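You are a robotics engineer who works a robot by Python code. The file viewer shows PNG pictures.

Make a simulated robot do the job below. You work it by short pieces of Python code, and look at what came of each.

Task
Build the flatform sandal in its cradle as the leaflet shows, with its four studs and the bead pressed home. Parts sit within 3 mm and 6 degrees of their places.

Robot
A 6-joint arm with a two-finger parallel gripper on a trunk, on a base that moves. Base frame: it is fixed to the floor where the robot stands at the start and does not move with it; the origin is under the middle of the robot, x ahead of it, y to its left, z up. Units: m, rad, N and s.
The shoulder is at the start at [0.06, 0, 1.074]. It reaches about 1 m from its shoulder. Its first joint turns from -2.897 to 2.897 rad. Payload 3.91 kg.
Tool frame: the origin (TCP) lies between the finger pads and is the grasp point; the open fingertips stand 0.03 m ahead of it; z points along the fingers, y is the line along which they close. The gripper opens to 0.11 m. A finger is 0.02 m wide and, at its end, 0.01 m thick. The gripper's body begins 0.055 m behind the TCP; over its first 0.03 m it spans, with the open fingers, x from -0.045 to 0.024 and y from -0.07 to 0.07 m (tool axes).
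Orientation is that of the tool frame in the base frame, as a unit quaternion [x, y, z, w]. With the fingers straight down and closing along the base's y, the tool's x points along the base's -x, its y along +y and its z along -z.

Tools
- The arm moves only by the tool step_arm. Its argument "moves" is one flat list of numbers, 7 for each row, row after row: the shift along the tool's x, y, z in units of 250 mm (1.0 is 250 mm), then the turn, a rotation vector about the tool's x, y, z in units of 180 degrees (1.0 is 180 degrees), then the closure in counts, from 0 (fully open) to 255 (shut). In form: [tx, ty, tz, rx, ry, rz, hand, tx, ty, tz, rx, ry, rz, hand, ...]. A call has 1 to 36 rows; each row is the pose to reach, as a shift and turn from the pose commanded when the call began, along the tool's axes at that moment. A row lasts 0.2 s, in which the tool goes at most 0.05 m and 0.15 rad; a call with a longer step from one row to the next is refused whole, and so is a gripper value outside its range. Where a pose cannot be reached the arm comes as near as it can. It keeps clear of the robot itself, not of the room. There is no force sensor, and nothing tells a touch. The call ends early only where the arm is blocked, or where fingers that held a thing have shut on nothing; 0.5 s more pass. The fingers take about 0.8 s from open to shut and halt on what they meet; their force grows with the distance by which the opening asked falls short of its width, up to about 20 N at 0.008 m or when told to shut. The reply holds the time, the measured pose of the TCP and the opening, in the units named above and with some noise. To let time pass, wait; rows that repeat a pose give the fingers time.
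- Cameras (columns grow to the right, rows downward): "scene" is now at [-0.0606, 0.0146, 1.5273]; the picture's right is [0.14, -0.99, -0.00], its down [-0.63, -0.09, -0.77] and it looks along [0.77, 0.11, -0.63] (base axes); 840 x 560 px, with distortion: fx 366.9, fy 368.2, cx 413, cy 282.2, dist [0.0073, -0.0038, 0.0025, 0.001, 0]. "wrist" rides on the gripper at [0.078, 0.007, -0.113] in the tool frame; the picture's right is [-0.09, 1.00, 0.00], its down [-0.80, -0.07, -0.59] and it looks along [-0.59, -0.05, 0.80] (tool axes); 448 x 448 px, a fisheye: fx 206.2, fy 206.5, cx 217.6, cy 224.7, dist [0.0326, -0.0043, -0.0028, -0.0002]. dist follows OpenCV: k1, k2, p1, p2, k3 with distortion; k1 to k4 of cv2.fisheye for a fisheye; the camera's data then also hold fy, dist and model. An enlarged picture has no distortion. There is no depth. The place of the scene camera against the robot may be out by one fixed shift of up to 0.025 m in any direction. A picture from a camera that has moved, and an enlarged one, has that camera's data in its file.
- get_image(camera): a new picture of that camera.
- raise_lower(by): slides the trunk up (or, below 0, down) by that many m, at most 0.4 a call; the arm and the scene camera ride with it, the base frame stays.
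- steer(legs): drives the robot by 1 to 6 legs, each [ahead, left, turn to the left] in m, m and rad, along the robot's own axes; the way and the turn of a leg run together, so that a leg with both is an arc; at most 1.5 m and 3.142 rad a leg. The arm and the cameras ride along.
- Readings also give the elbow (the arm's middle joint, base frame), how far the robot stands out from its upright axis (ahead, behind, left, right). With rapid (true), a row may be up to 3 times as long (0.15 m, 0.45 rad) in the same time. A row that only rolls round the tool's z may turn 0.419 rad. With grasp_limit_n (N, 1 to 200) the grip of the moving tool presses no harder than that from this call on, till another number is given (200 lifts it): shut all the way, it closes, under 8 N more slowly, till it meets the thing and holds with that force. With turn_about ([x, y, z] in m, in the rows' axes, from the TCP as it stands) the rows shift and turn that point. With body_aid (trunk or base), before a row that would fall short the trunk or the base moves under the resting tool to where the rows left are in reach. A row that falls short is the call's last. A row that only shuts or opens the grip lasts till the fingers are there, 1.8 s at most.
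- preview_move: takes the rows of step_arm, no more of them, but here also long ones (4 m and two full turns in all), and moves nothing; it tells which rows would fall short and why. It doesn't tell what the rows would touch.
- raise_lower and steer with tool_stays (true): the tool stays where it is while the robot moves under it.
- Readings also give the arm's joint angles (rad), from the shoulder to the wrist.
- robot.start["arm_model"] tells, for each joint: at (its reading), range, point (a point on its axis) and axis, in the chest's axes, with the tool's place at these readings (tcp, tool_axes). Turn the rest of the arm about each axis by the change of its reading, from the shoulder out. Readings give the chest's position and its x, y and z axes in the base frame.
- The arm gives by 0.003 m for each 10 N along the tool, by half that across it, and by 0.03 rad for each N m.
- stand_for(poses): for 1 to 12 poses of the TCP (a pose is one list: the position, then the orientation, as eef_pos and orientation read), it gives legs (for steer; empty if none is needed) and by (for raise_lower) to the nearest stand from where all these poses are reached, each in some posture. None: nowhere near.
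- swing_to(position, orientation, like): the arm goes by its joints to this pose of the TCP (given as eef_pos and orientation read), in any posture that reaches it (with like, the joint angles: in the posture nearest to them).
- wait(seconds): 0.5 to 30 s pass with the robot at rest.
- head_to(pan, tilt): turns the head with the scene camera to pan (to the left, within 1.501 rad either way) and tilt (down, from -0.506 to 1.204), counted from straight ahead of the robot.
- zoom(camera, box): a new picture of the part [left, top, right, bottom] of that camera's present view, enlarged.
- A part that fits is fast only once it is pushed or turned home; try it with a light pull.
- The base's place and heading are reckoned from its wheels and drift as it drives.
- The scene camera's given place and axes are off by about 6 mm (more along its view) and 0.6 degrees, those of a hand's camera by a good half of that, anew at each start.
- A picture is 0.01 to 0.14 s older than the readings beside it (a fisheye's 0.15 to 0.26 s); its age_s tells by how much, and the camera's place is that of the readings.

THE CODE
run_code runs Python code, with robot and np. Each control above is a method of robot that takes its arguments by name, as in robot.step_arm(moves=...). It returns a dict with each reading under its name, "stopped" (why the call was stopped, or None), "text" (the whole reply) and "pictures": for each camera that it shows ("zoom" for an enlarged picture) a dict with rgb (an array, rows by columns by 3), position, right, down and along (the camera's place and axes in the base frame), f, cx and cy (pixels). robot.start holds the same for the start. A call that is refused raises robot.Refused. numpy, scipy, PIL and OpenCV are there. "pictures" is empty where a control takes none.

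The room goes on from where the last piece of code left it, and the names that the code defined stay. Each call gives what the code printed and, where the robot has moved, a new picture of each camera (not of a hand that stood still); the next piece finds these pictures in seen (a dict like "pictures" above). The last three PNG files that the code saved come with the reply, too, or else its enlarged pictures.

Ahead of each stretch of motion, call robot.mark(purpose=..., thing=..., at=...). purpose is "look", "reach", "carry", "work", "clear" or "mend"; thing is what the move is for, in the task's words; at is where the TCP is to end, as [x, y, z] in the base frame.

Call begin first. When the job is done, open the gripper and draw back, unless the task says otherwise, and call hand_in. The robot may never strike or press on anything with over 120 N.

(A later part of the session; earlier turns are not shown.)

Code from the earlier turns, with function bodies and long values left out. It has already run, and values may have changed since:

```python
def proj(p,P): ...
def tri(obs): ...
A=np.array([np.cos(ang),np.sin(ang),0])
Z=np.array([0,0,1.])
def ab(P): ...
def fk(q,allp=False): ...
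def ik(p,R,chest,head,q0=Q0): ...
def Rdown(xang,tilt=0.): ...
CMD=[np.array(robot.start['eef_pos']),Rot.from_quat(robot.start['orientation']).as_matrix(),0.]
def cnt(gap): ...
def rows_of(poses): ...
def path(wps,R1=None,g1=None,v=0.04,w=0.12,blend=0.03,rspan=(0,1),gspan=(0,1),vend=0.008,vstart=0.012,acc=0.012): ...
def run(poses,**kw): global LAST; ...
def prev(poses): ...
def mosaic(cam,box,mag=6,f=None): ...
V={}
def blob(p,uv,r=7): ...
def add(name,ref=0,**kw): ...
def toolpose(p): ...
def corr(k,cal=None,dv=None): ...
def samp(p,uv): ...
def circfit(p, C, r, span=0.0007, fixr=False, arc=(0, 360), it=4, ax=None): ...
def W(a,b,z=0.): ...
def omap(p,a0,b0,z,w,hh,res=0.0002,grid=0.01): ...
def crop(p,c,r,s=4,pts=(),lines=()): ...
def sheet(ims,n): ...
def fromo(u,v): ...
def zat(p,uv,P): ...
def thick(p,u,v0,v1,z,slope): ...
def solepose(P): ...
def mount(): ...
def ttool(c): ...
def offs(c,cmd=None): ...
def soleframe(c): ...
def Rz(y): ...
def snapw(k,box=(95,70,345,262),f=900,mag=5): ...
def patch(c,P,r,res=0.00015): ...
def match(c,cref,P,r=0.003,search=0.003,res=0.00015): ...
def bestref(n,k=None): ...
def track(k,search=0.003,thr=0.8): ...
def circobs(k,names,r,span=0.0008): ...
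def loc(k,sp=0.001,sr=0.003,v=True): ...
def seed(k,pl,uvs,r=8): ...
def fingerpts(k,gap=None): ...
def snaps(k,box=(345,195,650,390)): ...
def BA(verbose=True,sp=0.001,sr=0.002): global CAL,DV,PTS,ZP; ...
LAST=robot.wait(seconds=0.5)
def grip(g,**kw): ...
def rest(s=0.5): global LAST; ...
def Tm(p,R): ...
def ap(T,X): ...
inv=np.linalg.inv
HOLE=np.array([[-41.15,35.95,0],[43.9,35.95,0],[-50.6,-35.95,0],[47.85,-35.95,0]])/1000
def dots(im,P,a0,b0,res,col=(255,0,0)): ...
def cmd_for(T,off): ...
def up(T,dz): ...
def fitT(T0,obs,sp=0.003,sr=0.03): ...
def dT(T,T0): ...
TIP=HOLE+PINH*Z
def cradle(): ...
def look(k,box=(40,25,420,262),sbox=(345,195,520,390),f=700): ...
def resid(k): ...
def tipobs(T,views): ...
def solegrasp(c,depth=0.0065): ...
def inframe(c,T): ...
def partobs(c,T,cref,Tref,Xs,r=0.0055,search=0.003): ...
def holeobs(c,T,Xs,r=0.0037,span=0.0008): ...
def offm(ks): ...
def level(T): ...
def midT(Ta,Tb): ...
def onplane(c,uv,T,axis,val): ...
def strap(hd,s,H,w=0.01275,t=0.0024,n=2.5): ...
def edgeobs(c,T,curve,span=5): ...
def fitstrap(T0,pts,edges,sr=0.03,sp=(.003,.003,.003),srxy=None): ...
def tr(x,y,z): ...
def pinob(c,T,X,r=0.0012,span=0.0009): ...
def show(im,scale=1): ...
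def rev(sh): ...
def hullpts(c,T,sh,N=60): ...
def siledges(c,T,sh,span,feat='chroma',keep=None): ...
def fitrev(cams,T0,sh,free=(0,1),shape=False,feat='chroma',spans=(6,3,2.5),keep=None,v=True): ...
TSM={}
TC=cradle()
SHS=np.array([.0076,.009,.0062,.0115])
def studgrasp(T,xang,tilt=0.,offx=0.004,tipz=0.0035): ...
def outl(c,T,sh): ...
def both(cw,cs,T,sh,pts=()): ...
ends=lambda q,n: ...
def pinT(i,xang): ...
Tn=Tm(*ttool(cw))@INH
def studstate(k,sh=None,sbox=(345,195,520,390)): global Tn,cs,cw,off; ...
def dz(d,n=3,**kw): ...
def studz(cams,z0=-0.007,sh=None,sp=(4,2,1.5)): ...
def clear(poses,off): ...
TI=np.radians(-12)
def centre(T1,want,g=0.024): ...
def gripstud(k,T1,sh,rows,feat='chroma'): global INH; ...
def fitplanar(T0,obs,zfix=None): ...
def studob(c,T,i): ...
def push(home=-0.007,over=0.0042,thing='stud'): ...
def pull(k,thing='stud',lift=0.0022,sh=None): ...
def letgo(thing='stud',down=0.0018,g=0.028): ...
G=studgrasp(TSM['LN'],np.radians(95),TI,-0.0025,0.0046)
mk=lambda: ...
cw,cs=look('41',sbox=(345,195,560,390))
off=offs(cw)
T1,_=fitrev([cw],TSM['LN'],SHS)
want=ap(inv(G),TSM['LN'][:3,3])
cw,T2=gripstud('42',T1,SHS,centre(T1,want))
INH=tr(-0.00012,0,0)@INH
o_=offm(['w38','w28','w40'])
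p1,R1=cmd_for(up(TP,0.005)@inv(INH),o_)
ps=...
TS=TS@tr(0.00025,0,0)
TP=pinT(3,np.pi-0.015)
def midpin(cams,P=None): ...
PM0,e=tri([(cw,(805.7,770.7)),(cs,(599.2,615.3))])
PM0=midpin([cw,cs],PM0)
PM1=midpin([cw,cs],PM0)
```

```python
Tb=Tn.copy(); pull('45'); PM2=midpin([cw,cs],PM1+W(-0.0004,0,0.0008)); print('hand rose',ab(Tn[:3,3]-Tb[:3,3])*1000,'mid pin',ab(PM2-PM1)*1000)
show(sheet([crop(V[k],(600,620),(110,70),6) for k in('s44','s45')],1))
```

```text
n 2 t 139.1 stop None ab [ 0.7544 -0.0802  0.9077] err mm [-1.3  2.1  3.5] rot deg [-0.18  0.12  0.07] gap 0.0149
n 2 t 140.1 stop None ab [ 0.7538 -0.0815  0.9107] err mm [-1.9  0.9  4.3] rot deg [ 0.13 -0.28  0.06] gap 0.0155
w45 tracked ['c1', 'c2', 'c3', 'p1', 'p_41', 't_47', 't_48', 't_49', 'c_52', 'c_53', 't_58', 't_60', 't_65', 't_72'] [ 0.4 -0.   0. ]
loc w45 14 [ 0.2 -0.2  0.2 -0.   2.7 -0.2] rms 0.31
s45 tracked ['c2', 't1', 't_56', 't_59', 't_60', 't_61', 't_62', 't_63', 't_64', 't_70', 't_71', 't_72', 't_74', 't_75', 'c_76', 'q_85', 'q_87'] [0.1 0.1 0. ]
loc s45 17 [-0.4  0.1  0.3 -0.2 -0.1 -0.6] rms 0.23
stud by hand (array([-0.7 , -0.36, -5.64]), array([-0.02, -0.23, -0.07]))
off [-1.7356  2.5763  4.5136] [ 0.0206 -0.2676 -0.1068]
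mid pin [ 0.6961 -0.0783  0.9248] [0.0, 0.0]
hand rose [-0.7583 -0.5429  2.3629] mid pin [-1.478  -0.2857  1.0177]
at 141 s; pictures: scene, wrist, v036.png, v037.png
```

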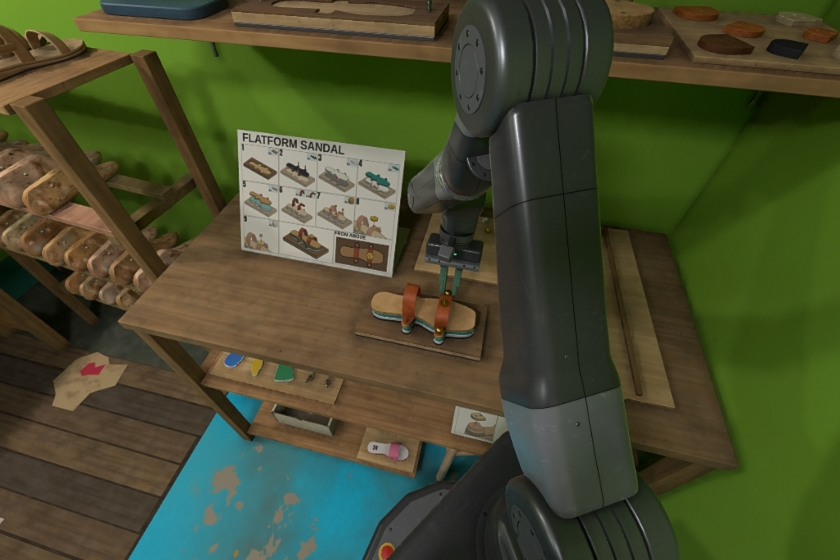

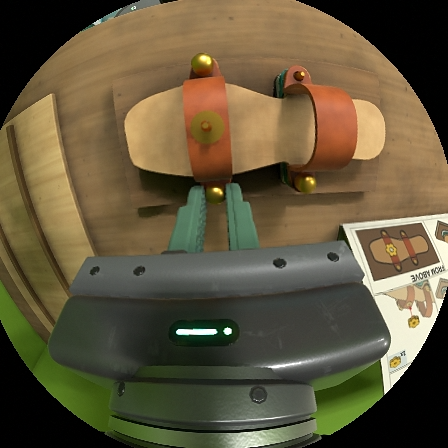

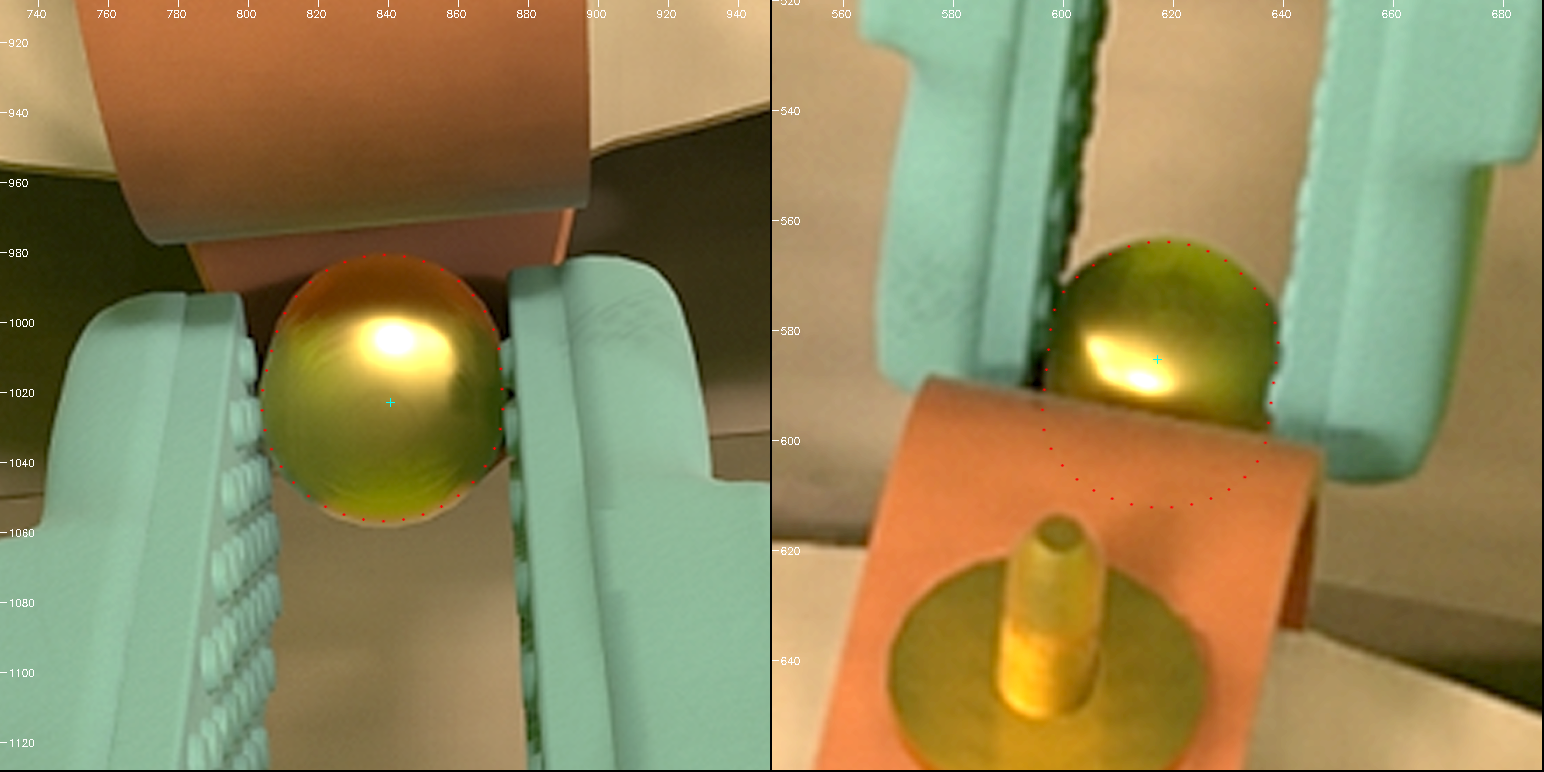

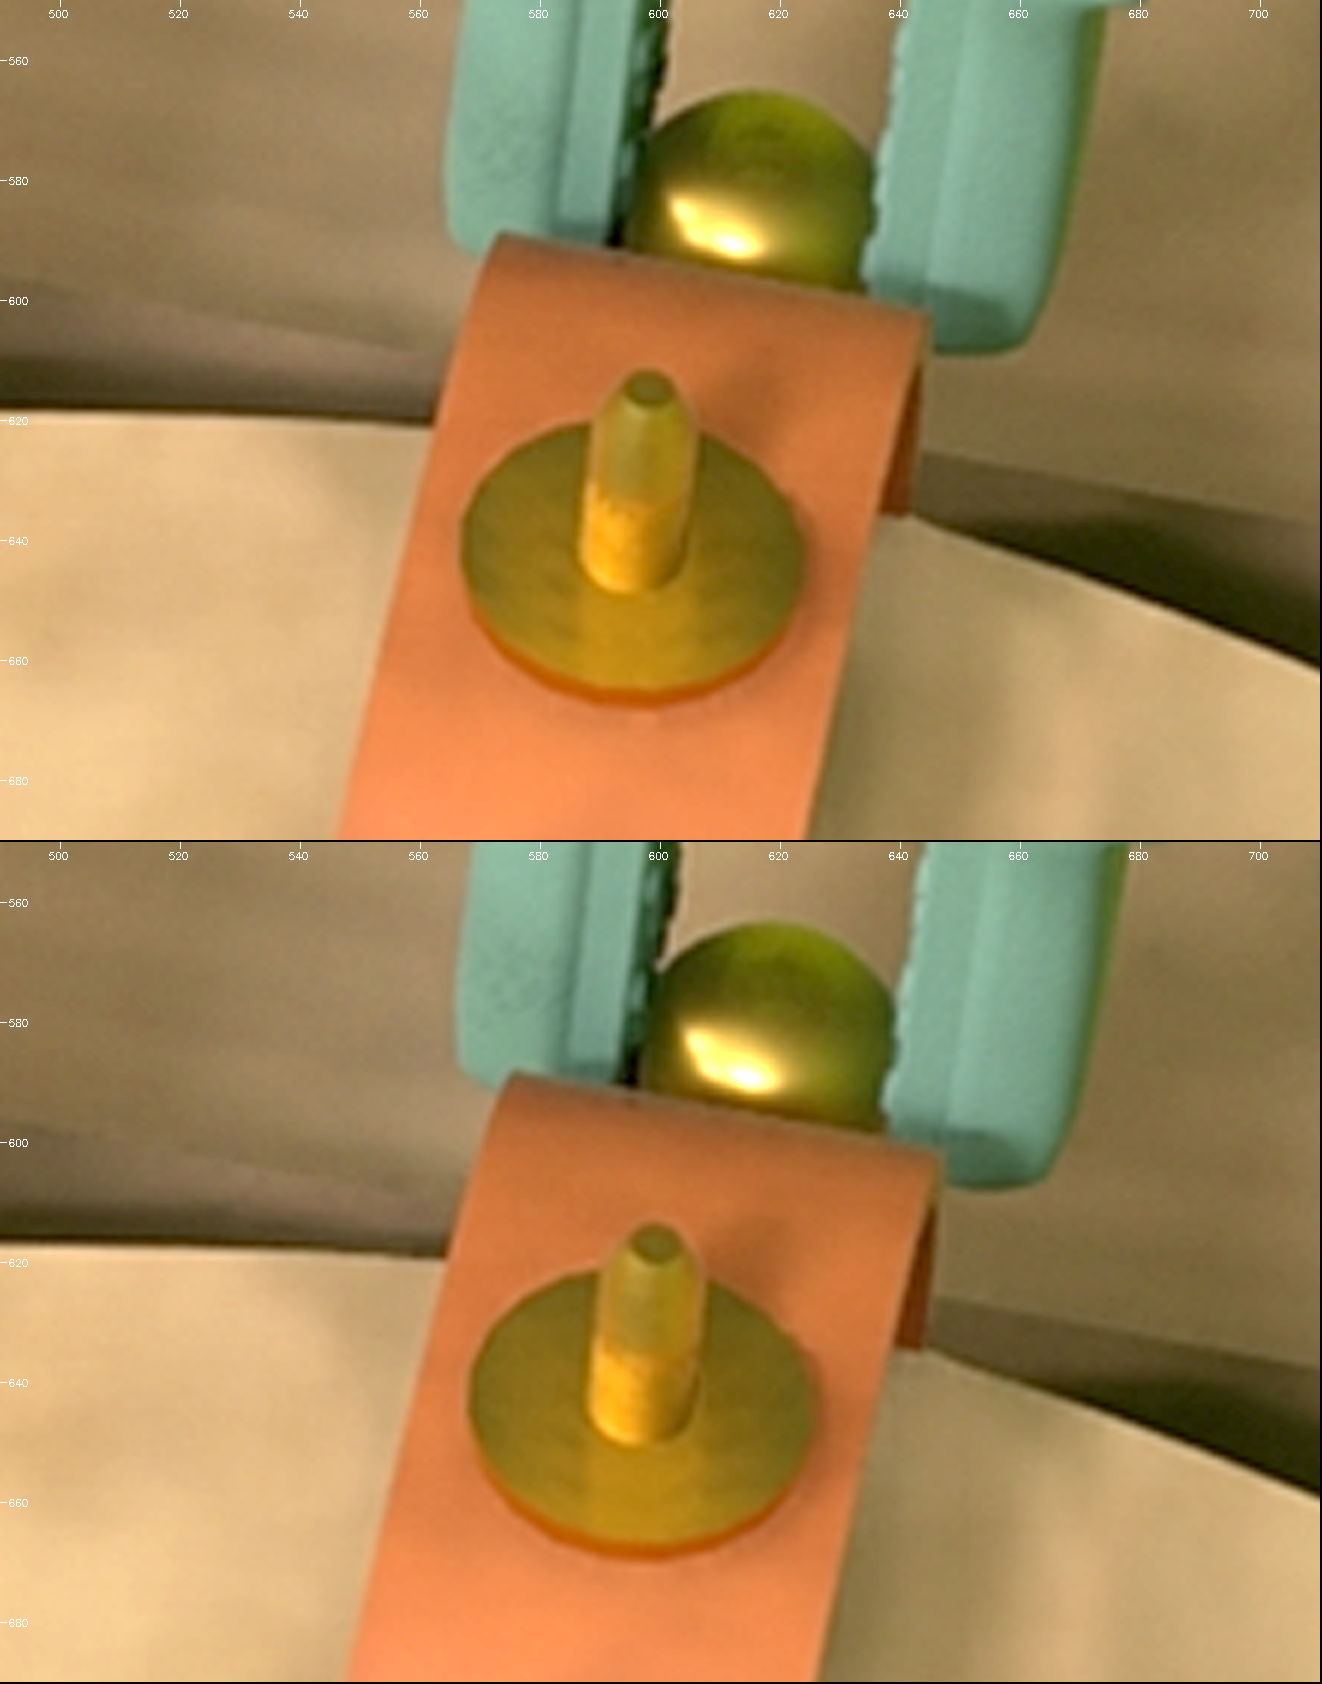

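```python
letgo(down=0.002)
G=studgrasp(TSM['RN'],np.pi,0,0.003,0.0038); o_=offm(['w25','w29','w30']); p1,R1=cmd_for(G,o_)
ps=path([CMD[0]+W(0.005,0,0.035),np.r_[p1[:2],0.895],p1],R1,cnt(0.03),rspan=(0.15,0.85),gspan=(0.35,0.7),vend=0.004,vstart=0.008,blend=0.018); clear(ps,o_)
robot.mark(purpose='reach',thing='stud',at=G[:3,3].tolist())
run(ps); rest()
cw,cs=look('46',sbox=(345,195,560,390)); print(dT(Tm(*ttool(cw)),G)); off=offs(cw); print(ab(off[0])*1000,np.degrees(ab(off[1])))
T1,_=fitrev([cw],TSM['RN'],SHS); want=ap(inv(G),TSM['RN'][:3,3]); print('in tool',ap(inv(Tm(*ttool(cw))),T1[:3,3]),want)
show(both(cw,cs,T1,SHS))
PMS=ap(inv(TS),PM0); ob=[(cs,PMS,proj(cs,circfit(cs,PM0,0.00135,0.0008,fixr=True)[0])[0])]
TS=fitplanar(TS,tipobs(TS,[(cs,0)])+studob(cs,TS,2)+ob); print(dT(TS,TC))
show(crop(cw,(1000,1030),(320,170),2.5))
```

```text
n 2 t 142.1 stop None ab [ 0.756  -0.0804  0.908 ] err mm [0.2 2.  3.6] rot deg [ 0.02 -0.31  0.07] gap 0.0282
least room (np.float64(0.093), 0, np.float64(0.0), np.float64(0.99), np.float64(1.15)) max ik err 0.0 min elbow 0.64 min j5 1.03
n 12 t 145.4 stop None ab [ 1.0326 -0.15    0.8635] err mm [0.3 1.3 6.1] rot deg [0.27 0.05 0.01] gap 0.0282
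w46 tracked ['p_42', 'p_43', 'q_78', 'q_79', 'q_83', 'q_84', 'q_85', 'q_86', 'q_87', 'q_88', 'q_89'] [-1.5 -0.7  0. ]
loc w46 11 [ 1.1  1.2 -0.3  0.6 -0.7  0.9] rms 0.35
s46 tracked ['c2', 't1', 't_56', 't_59', 't_60', 't_61', 't_62', 't_63', 't_64', 'q_66', 'q_67', 'q_68', 'q_69', 't_70', 't_71', 't_72', 't_74', 't_75', 'c_76', 'q_77', 'q_78', 'q_79', 'q_81', 'q_82', 'q_83', 'q_84', 'q_85', 'q_86', 'q_87', 'q_88', 'q_89'] [-0.1  0.1  0. ]
loc s46 31 [ 0.1 -0.2  0.1  0.1  0.1 -0.1] rms 0.22
(array([-0.12,  0.49,  0.94]), array([ 0.32, -0.08, -0.01]))
[-0.5151  3.4694  5.7545] [ 0.3557 -0.0967 -0.1246]
[ 1.0351 -0.1485  0.8284] [ 7.6  9.   6.2 11.5] med 0.20
in tool [-0.0033 -0.0008  0.0347] [-0.003   0.      0.0338]
fit px [ 0.1  0.2 -0.1 -0.8  0.   0.4]
(array([-0.04,  0.01,  0.04]), array([ 0.  ,  0.  , -0.08]))
at 146 s; pictures: scene, wrist, v038.png, v039.png
```

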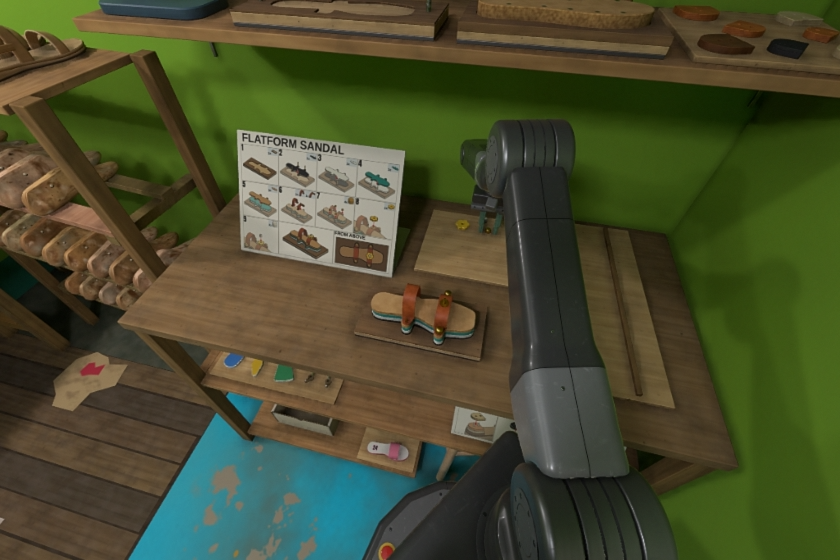

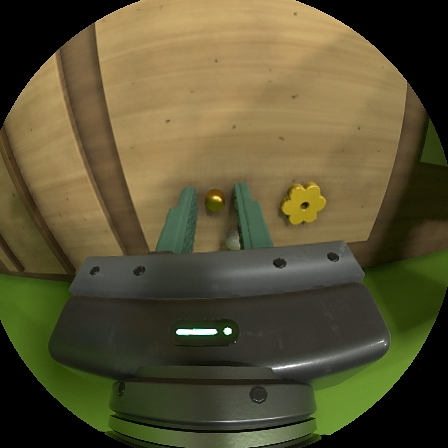

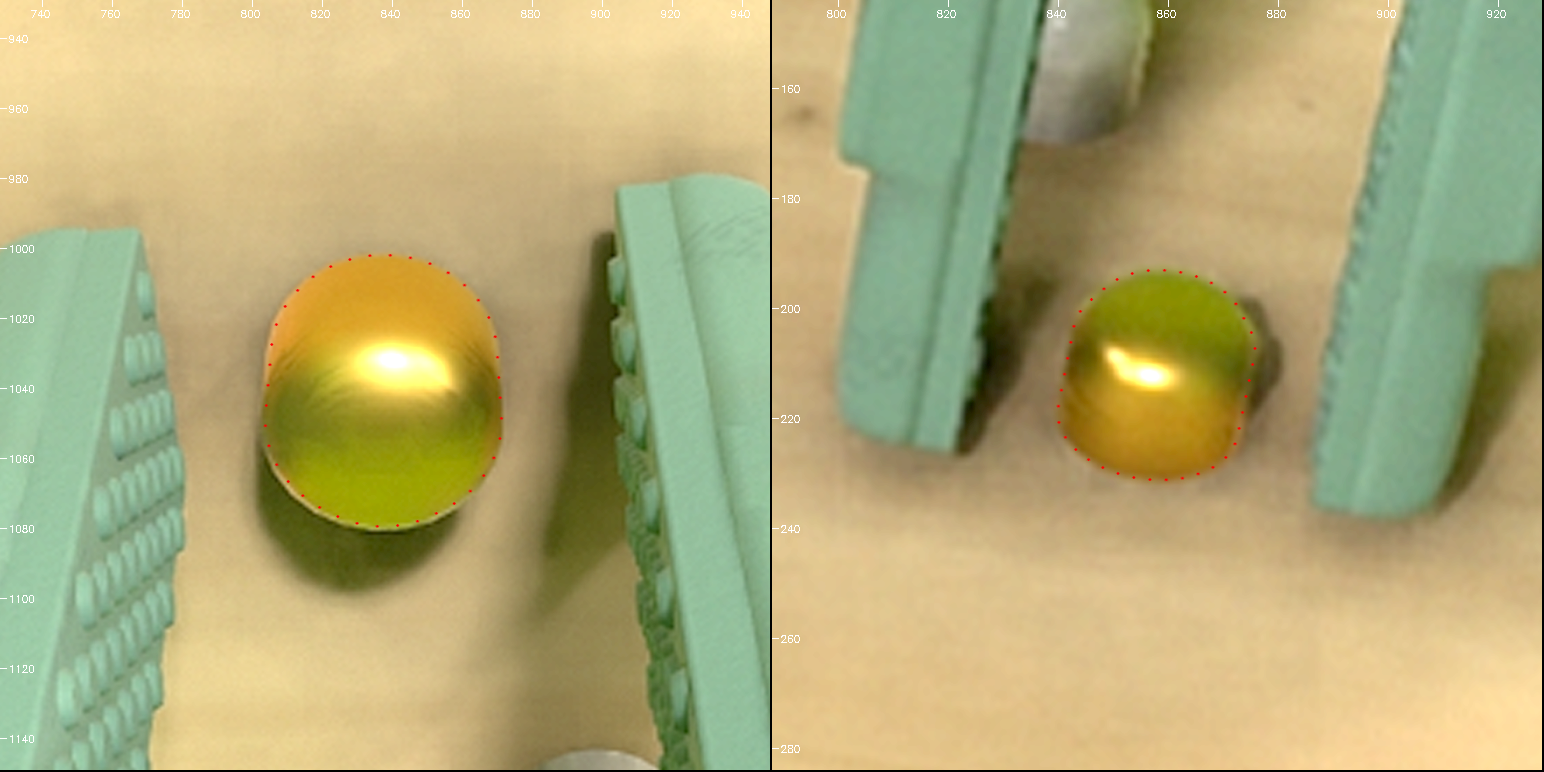

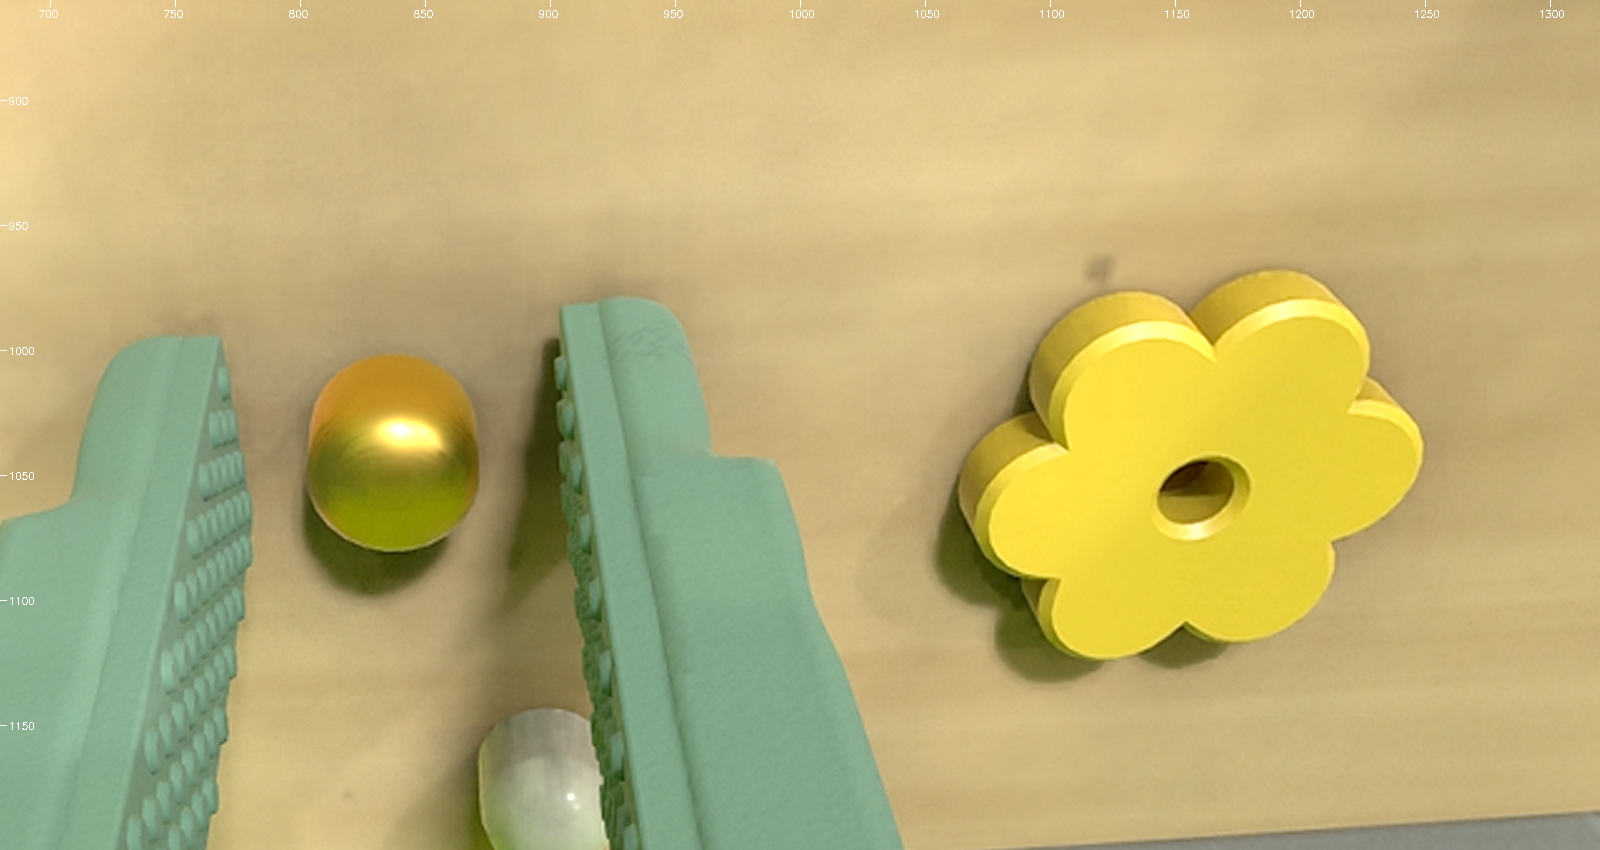

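```python
cw,T2=gripstud('47',T1,SHS,centre(T1,want+[-0.0003,0,0])); INH=tr(-0.0001,0,0)@INH
assert 0.012<LAST['finger_gap']<0.017
TP=pinT(0,np.pi-0.015); o_=offm(['w31','w34','w24']); p1,R1=cmd_for(up(TP,0.005)@inv(INH),o_); zt=0.98
ps=path([CMD[0]+0.04*Z,np.r_[0.3*CMD[0][:2]+0.7*p1[:2],zt],np.r_[(p1-0.006*A)[:2],zt],p1],R1,rspan=(0.2,0.8),vstart=0.008,vend=0.004,acc=0.01,blend=0.02); clear(ps,o_)
robot.mark(purpose='carry',thing='stud',at=(up(TP,-0.007)@inv(INH))[:3,3].tolist())
run(ps); rest(); studstate('48'); PM=midpin([cs,corr('w43')],PM0); print(dT(fitplanar(TS,studob(cs,TS,2)+studob(cw,TS,2)+[(cs,PMS,proj(cs,circfit(cs,ap(TS,PMS),0.00135,0.0008,fixr=True)[0])[0])]),TS))
```

```text
shift [-0.0366 -0.8321 -0.9442]
n 2 t 146.6 stop None ab [ 1.0308 -0.1483  0.8615] err mm [-1.4  3.8  5. ] rot deg [0.13 0.14 0.01] gap 0.0143
w47 tracked ['p_42', 'q_78', 'q_79', 'q_81', 'q_82', 'q_83', 'q_84', 'q_85', 'q_86', 'q_87', 'q_88', 'q_89'] [ 0.3 -0.2  0. ]
loc w47 12 [-0.1  0.3 -0.8  0.9  0.7 -1. ] rms 0.36
[ 1.0351 -0.1478  0.8284] [ 7.6  9.   6.2 11.5] med 0.17
in tool [-0.004   0.0001  0.0338] gap 0.0142
least room (np.float64(0.081), 12, np.float64(0.0), np.float64(1.29), np.float64(1.01)) max ik err 0.0 min elbow 0.65 min j5 0.68
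n 16 t 151.4 stop None ab [ 0.6555 -0.0081  0.921 ] err mm [-0.9  0.8  3.9] rot deg [ 0.08 -0.02 -0.06] gap 0.0142
w48 tracked ['c2', 't1', 't_47', 't_48', 't_56', 't_60', 't_61', 't_62', 't_63', 't_64', 't_70', 't_71', 't_72', 't_74', 't_75'] [-1.2 -0.6  0. ]
loc w48 15 [ 0.4  1.2  0.6 -0.1 -2.1 -0.6] rms 0.20
s48 tracked ['t1', 't_56', 't_60', 't_61', 't_62', 't_63', 't_64', 'q_66', 'q_68', 't_70', 't_71', 't_72', 't_74', 't_75', 'q_78', 'q_79'] [0.1 0.  0. ]
loc s48 16 [-0.1 -0.1 -0.   0.1  0.  -0.1] rms 0.12
stud by hand (array([ 0.49, -0.64,  5.22]), array([ 0.21, -0.02, -0.1 ]))
off [-1.7828  1.5711  4.2358] [ 0.1705 -0.2066 -0.0854]
mid pin [ 0.6977 -0.0783  0.923 ] [0.0002, 0.0002]
fit px [-0.7 -0.5 -0.6  0.5 -0.3  0.8]
(array([-0.08, -0.07,  0.  ]), array([ 0.  ,  0.  , -0.27]))
at 152 s; pictures: scene, wrist, v040.png, v041.png
```

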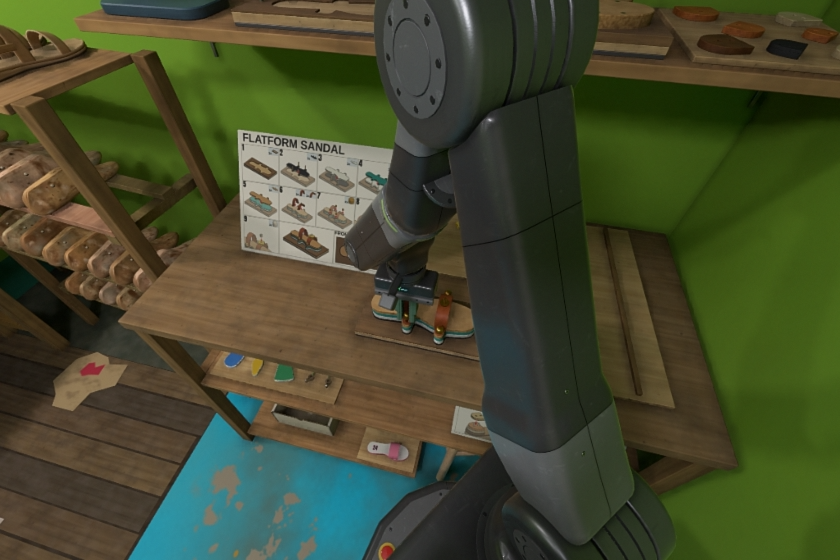

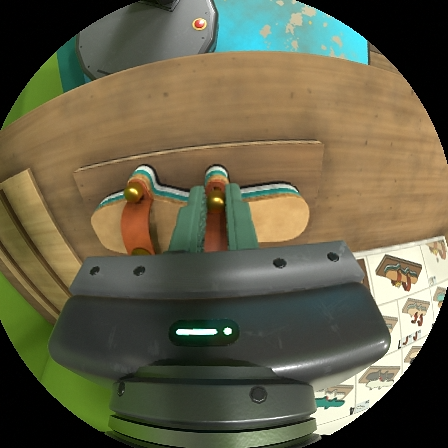

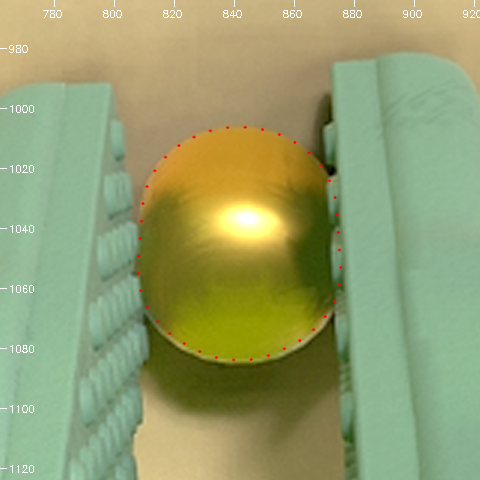

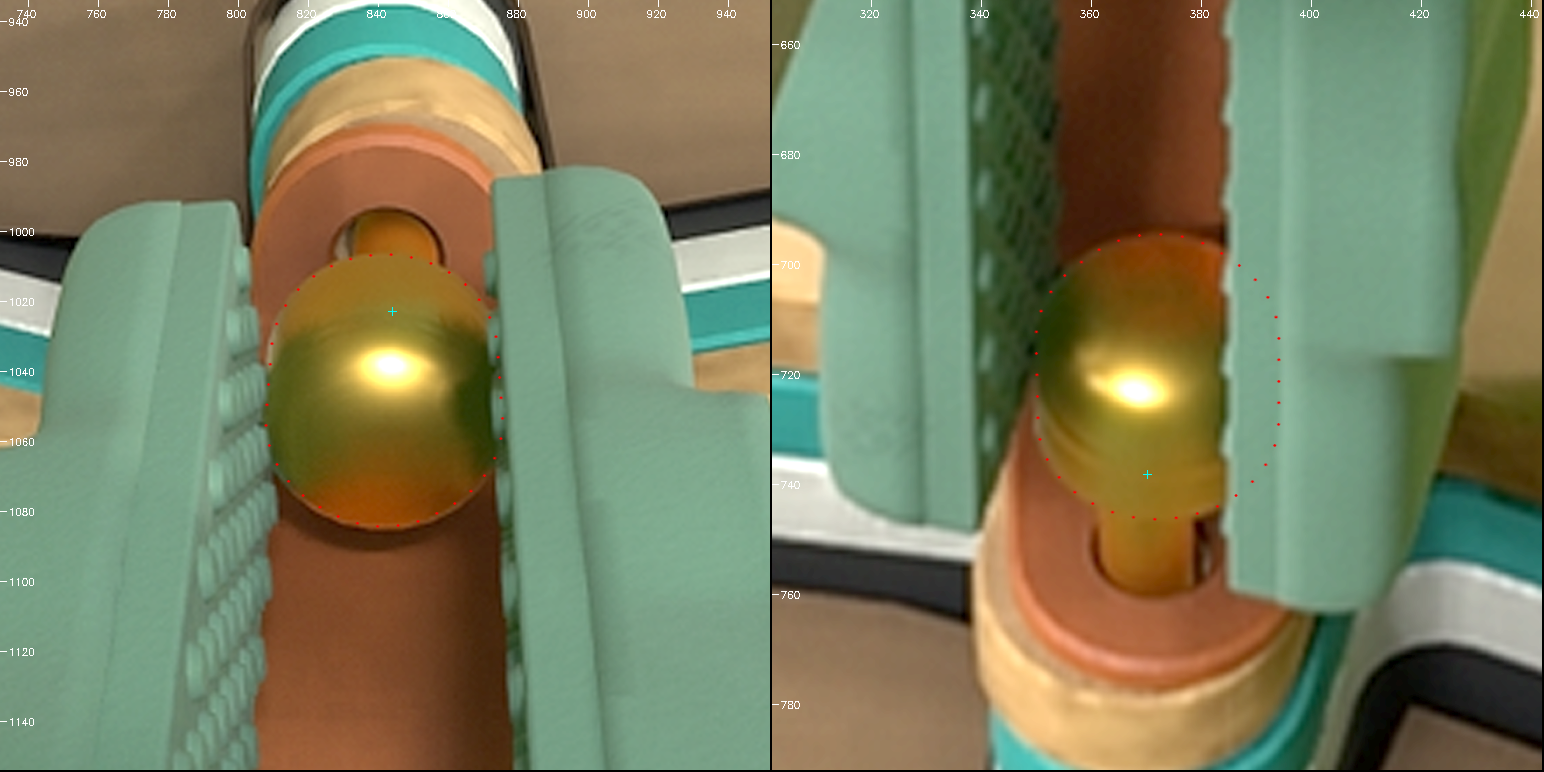

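```python
off=(off[0]+W(0,0.0002),off[1]); push(); studstate('49'); studz([cw,cs]);
```

```text
n 8 t 153.8 stop None ab [ 0.6551 -0.0078  0.9074] err mm [-0.9  0.5  6.7] rot deg [ 0.08 -0.11  0.09] gap 0.0143
w49 tracked ['c2', 't1', 'p_41', 't_47', 't_48', 't_49', 't_56', 't_60', 't_61', 't_62', 't_63', 't_64', 't_70', 't_71', 't_72', 't_74', 't_75'] [-0.2 -1.   0. ]
loc w49 17 [-0.3  1.  -0.  -0.2 -0.   0.4] rms 0.25
s49 tracked ['t1', 't_56', 't_60', 't_61', 't_62', 't_63', 't_64', 'q_68', 't_70', 't_71', 't_72', 't_74', 't_75', 'q_78', 'q_79'] [0.1 0.1 0. ]
loc s49 15 [-0.1 -0.2 -0.   0.1 -0.  -0.1] rms 0.13
stud by hand (array([ 586.1 , -222.65, 1026.55]), array([-0.16, -0.01,  0.14]))
off [ 584.3131 -220.7942 1041.946 ] [ 0.0096 -0.2162  0.0579]
[ 0.6582 -0.0064  0.875 ] [ 7.6  9.   6.2 11.5] med 0.66
stud z -7.32
at 154 s; pictures: scene, wrist, v042.png
```

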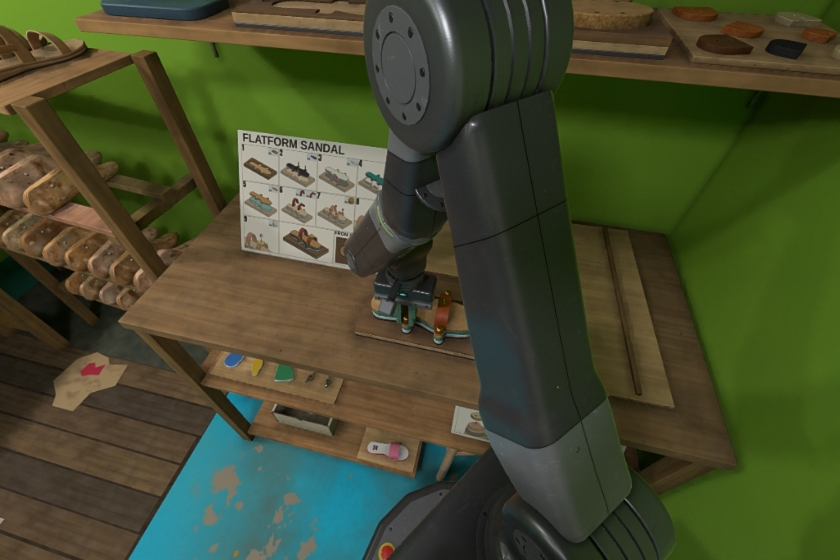

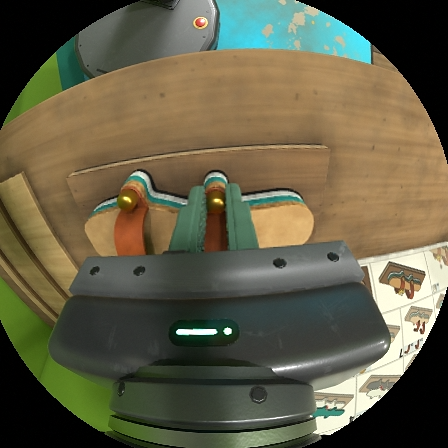

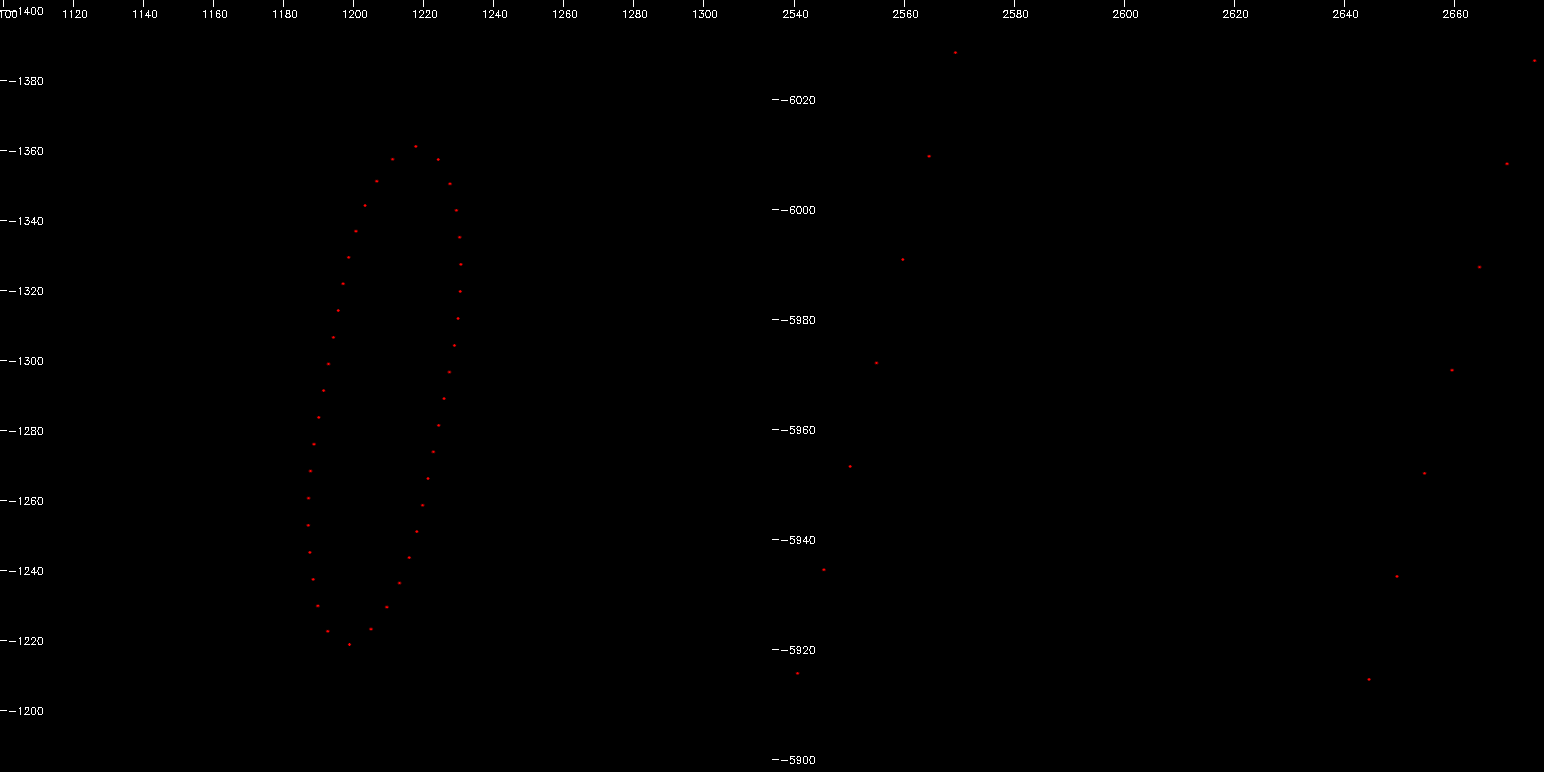

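```python
PM=np.array([0.078,0.007,-0.113])
Tn=Tm(*ttool(cw))@INH; print(dT(Tn,TP)); off=offs(cw); print(ab(off[0])*1000,np.degrees(ab(off[1]))); show(both(cw,cs,Tn,SHS,ap(TS,TIP)))
```

```text
(array([ 0.12,  0.23, -8.89]), array([-0.16, -0.01,  0.14]))
[-1.6639  2.0884  6.5054] [ 0.0096 -0.2162  0.0579]
at 154 s; pictures: v043.png
```

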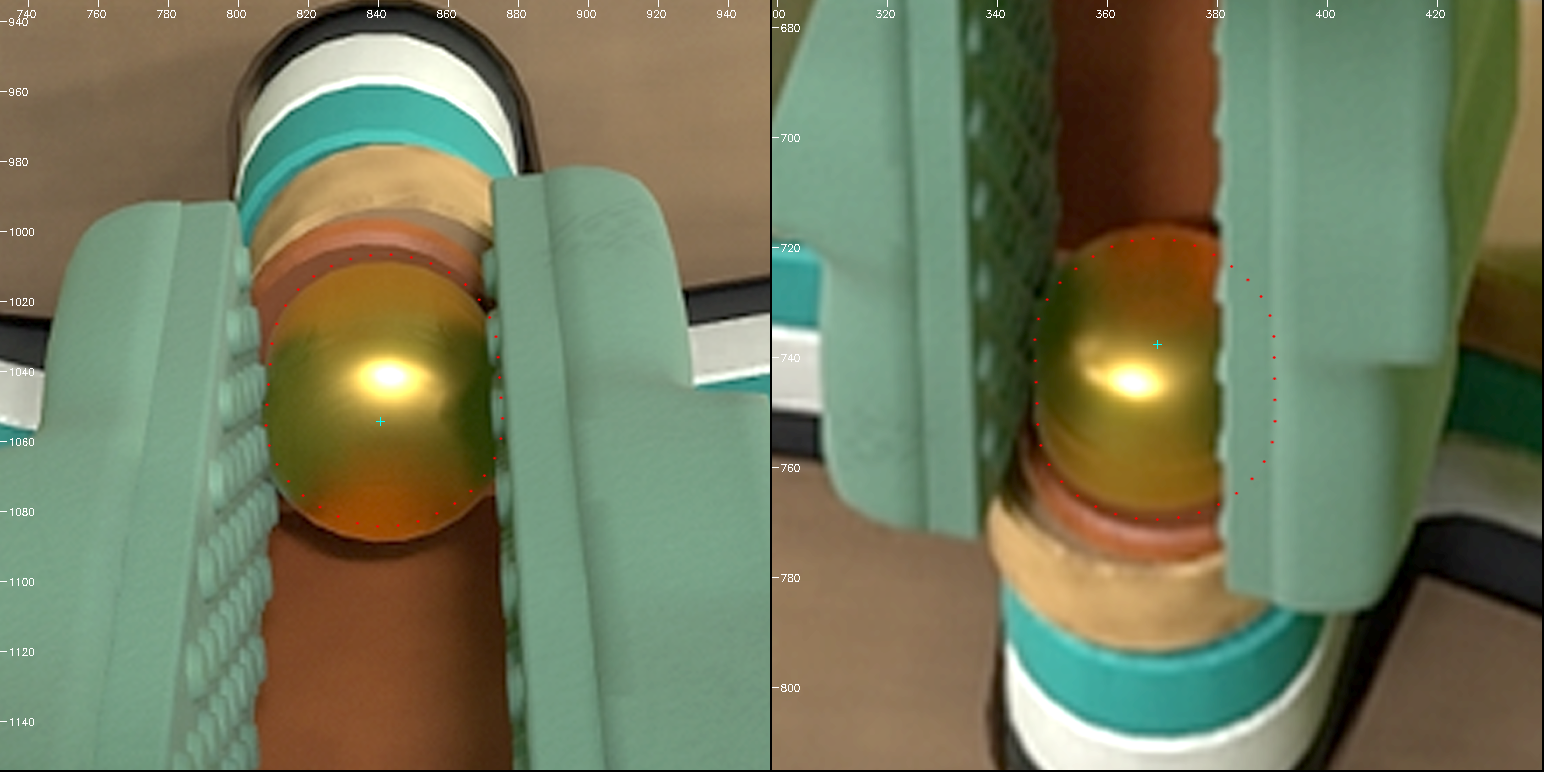

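```python
Tb=Tn.copy(); pull('50'); print('hand rose',ab(Tn[:3,3]-Tb[:3,3])*1000); studz([cw,cs],-0.0055)
show(sheet([crop(corr(k),proj(corr(k),TP[:3,3]-0.02*Z)[0]+[30,0],(110,85),4) for k in('s49','s50')],2))
# leaflet, view from above, rectified
z=mosaic('scene',[330,228,395,280],8); show(z['rgb'],2)
```

```text
n 2 t 154.8 stop None ab [ 0.6551 -0.0078  0.9074] err mm [-0.9  0.5  4.5] rot deg [-0.03 -0.14  0.09] gap 0.0142
n 2 t 155.8 stop None ab [ 0.6541 -0.008   0.909 ] err mm [-1.8  0.4  3.9] rot deg [ 0.08 -0.11  0.09] gap 0.015
w50 tracked ['c2', 't1', 'p_41', 't_47', 't_48', 't_49', 't_56', 't_60', 't_61', 't_62', 't_63', 't_64', 't_70', 't_71', 't_74', 't_75'] [ 0.1 -0.2  0. ]
loc w50 16 [-0.   0.  -1.  -0.3  0.2  0.4] rms 0.29
s50 tracked ['t1', 't_56', 't_60', 't_61', 't_62', 't_63', 't_64', 'q_68', 't_70', 't_71', 't_72', 't_74', 't_75', 'q_78', 'q_79'] [0.1 0.1 0. ]
loc s50 15 [-0.1 -0.2 -0.1  0.1 -0.1 -0.1] rms 0.15
stud by hand (array([ 0.49,  0.54, -7.94]), array([-0.04, -0.15,  0.11]))
off [-1.3845  2.3216  3.04  ] [ 0.1314 -0.3582  0.0236]
hand rose [0.3633 0.3027 0.9505]
[ 0.6582 -0.0064  0.8762] [ 7.6  9.   6.2 11.5] med 0.74
stud z -6.06
at 156 s; pictures: scene, wrist, v044.png, v045.png, v046.png
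```

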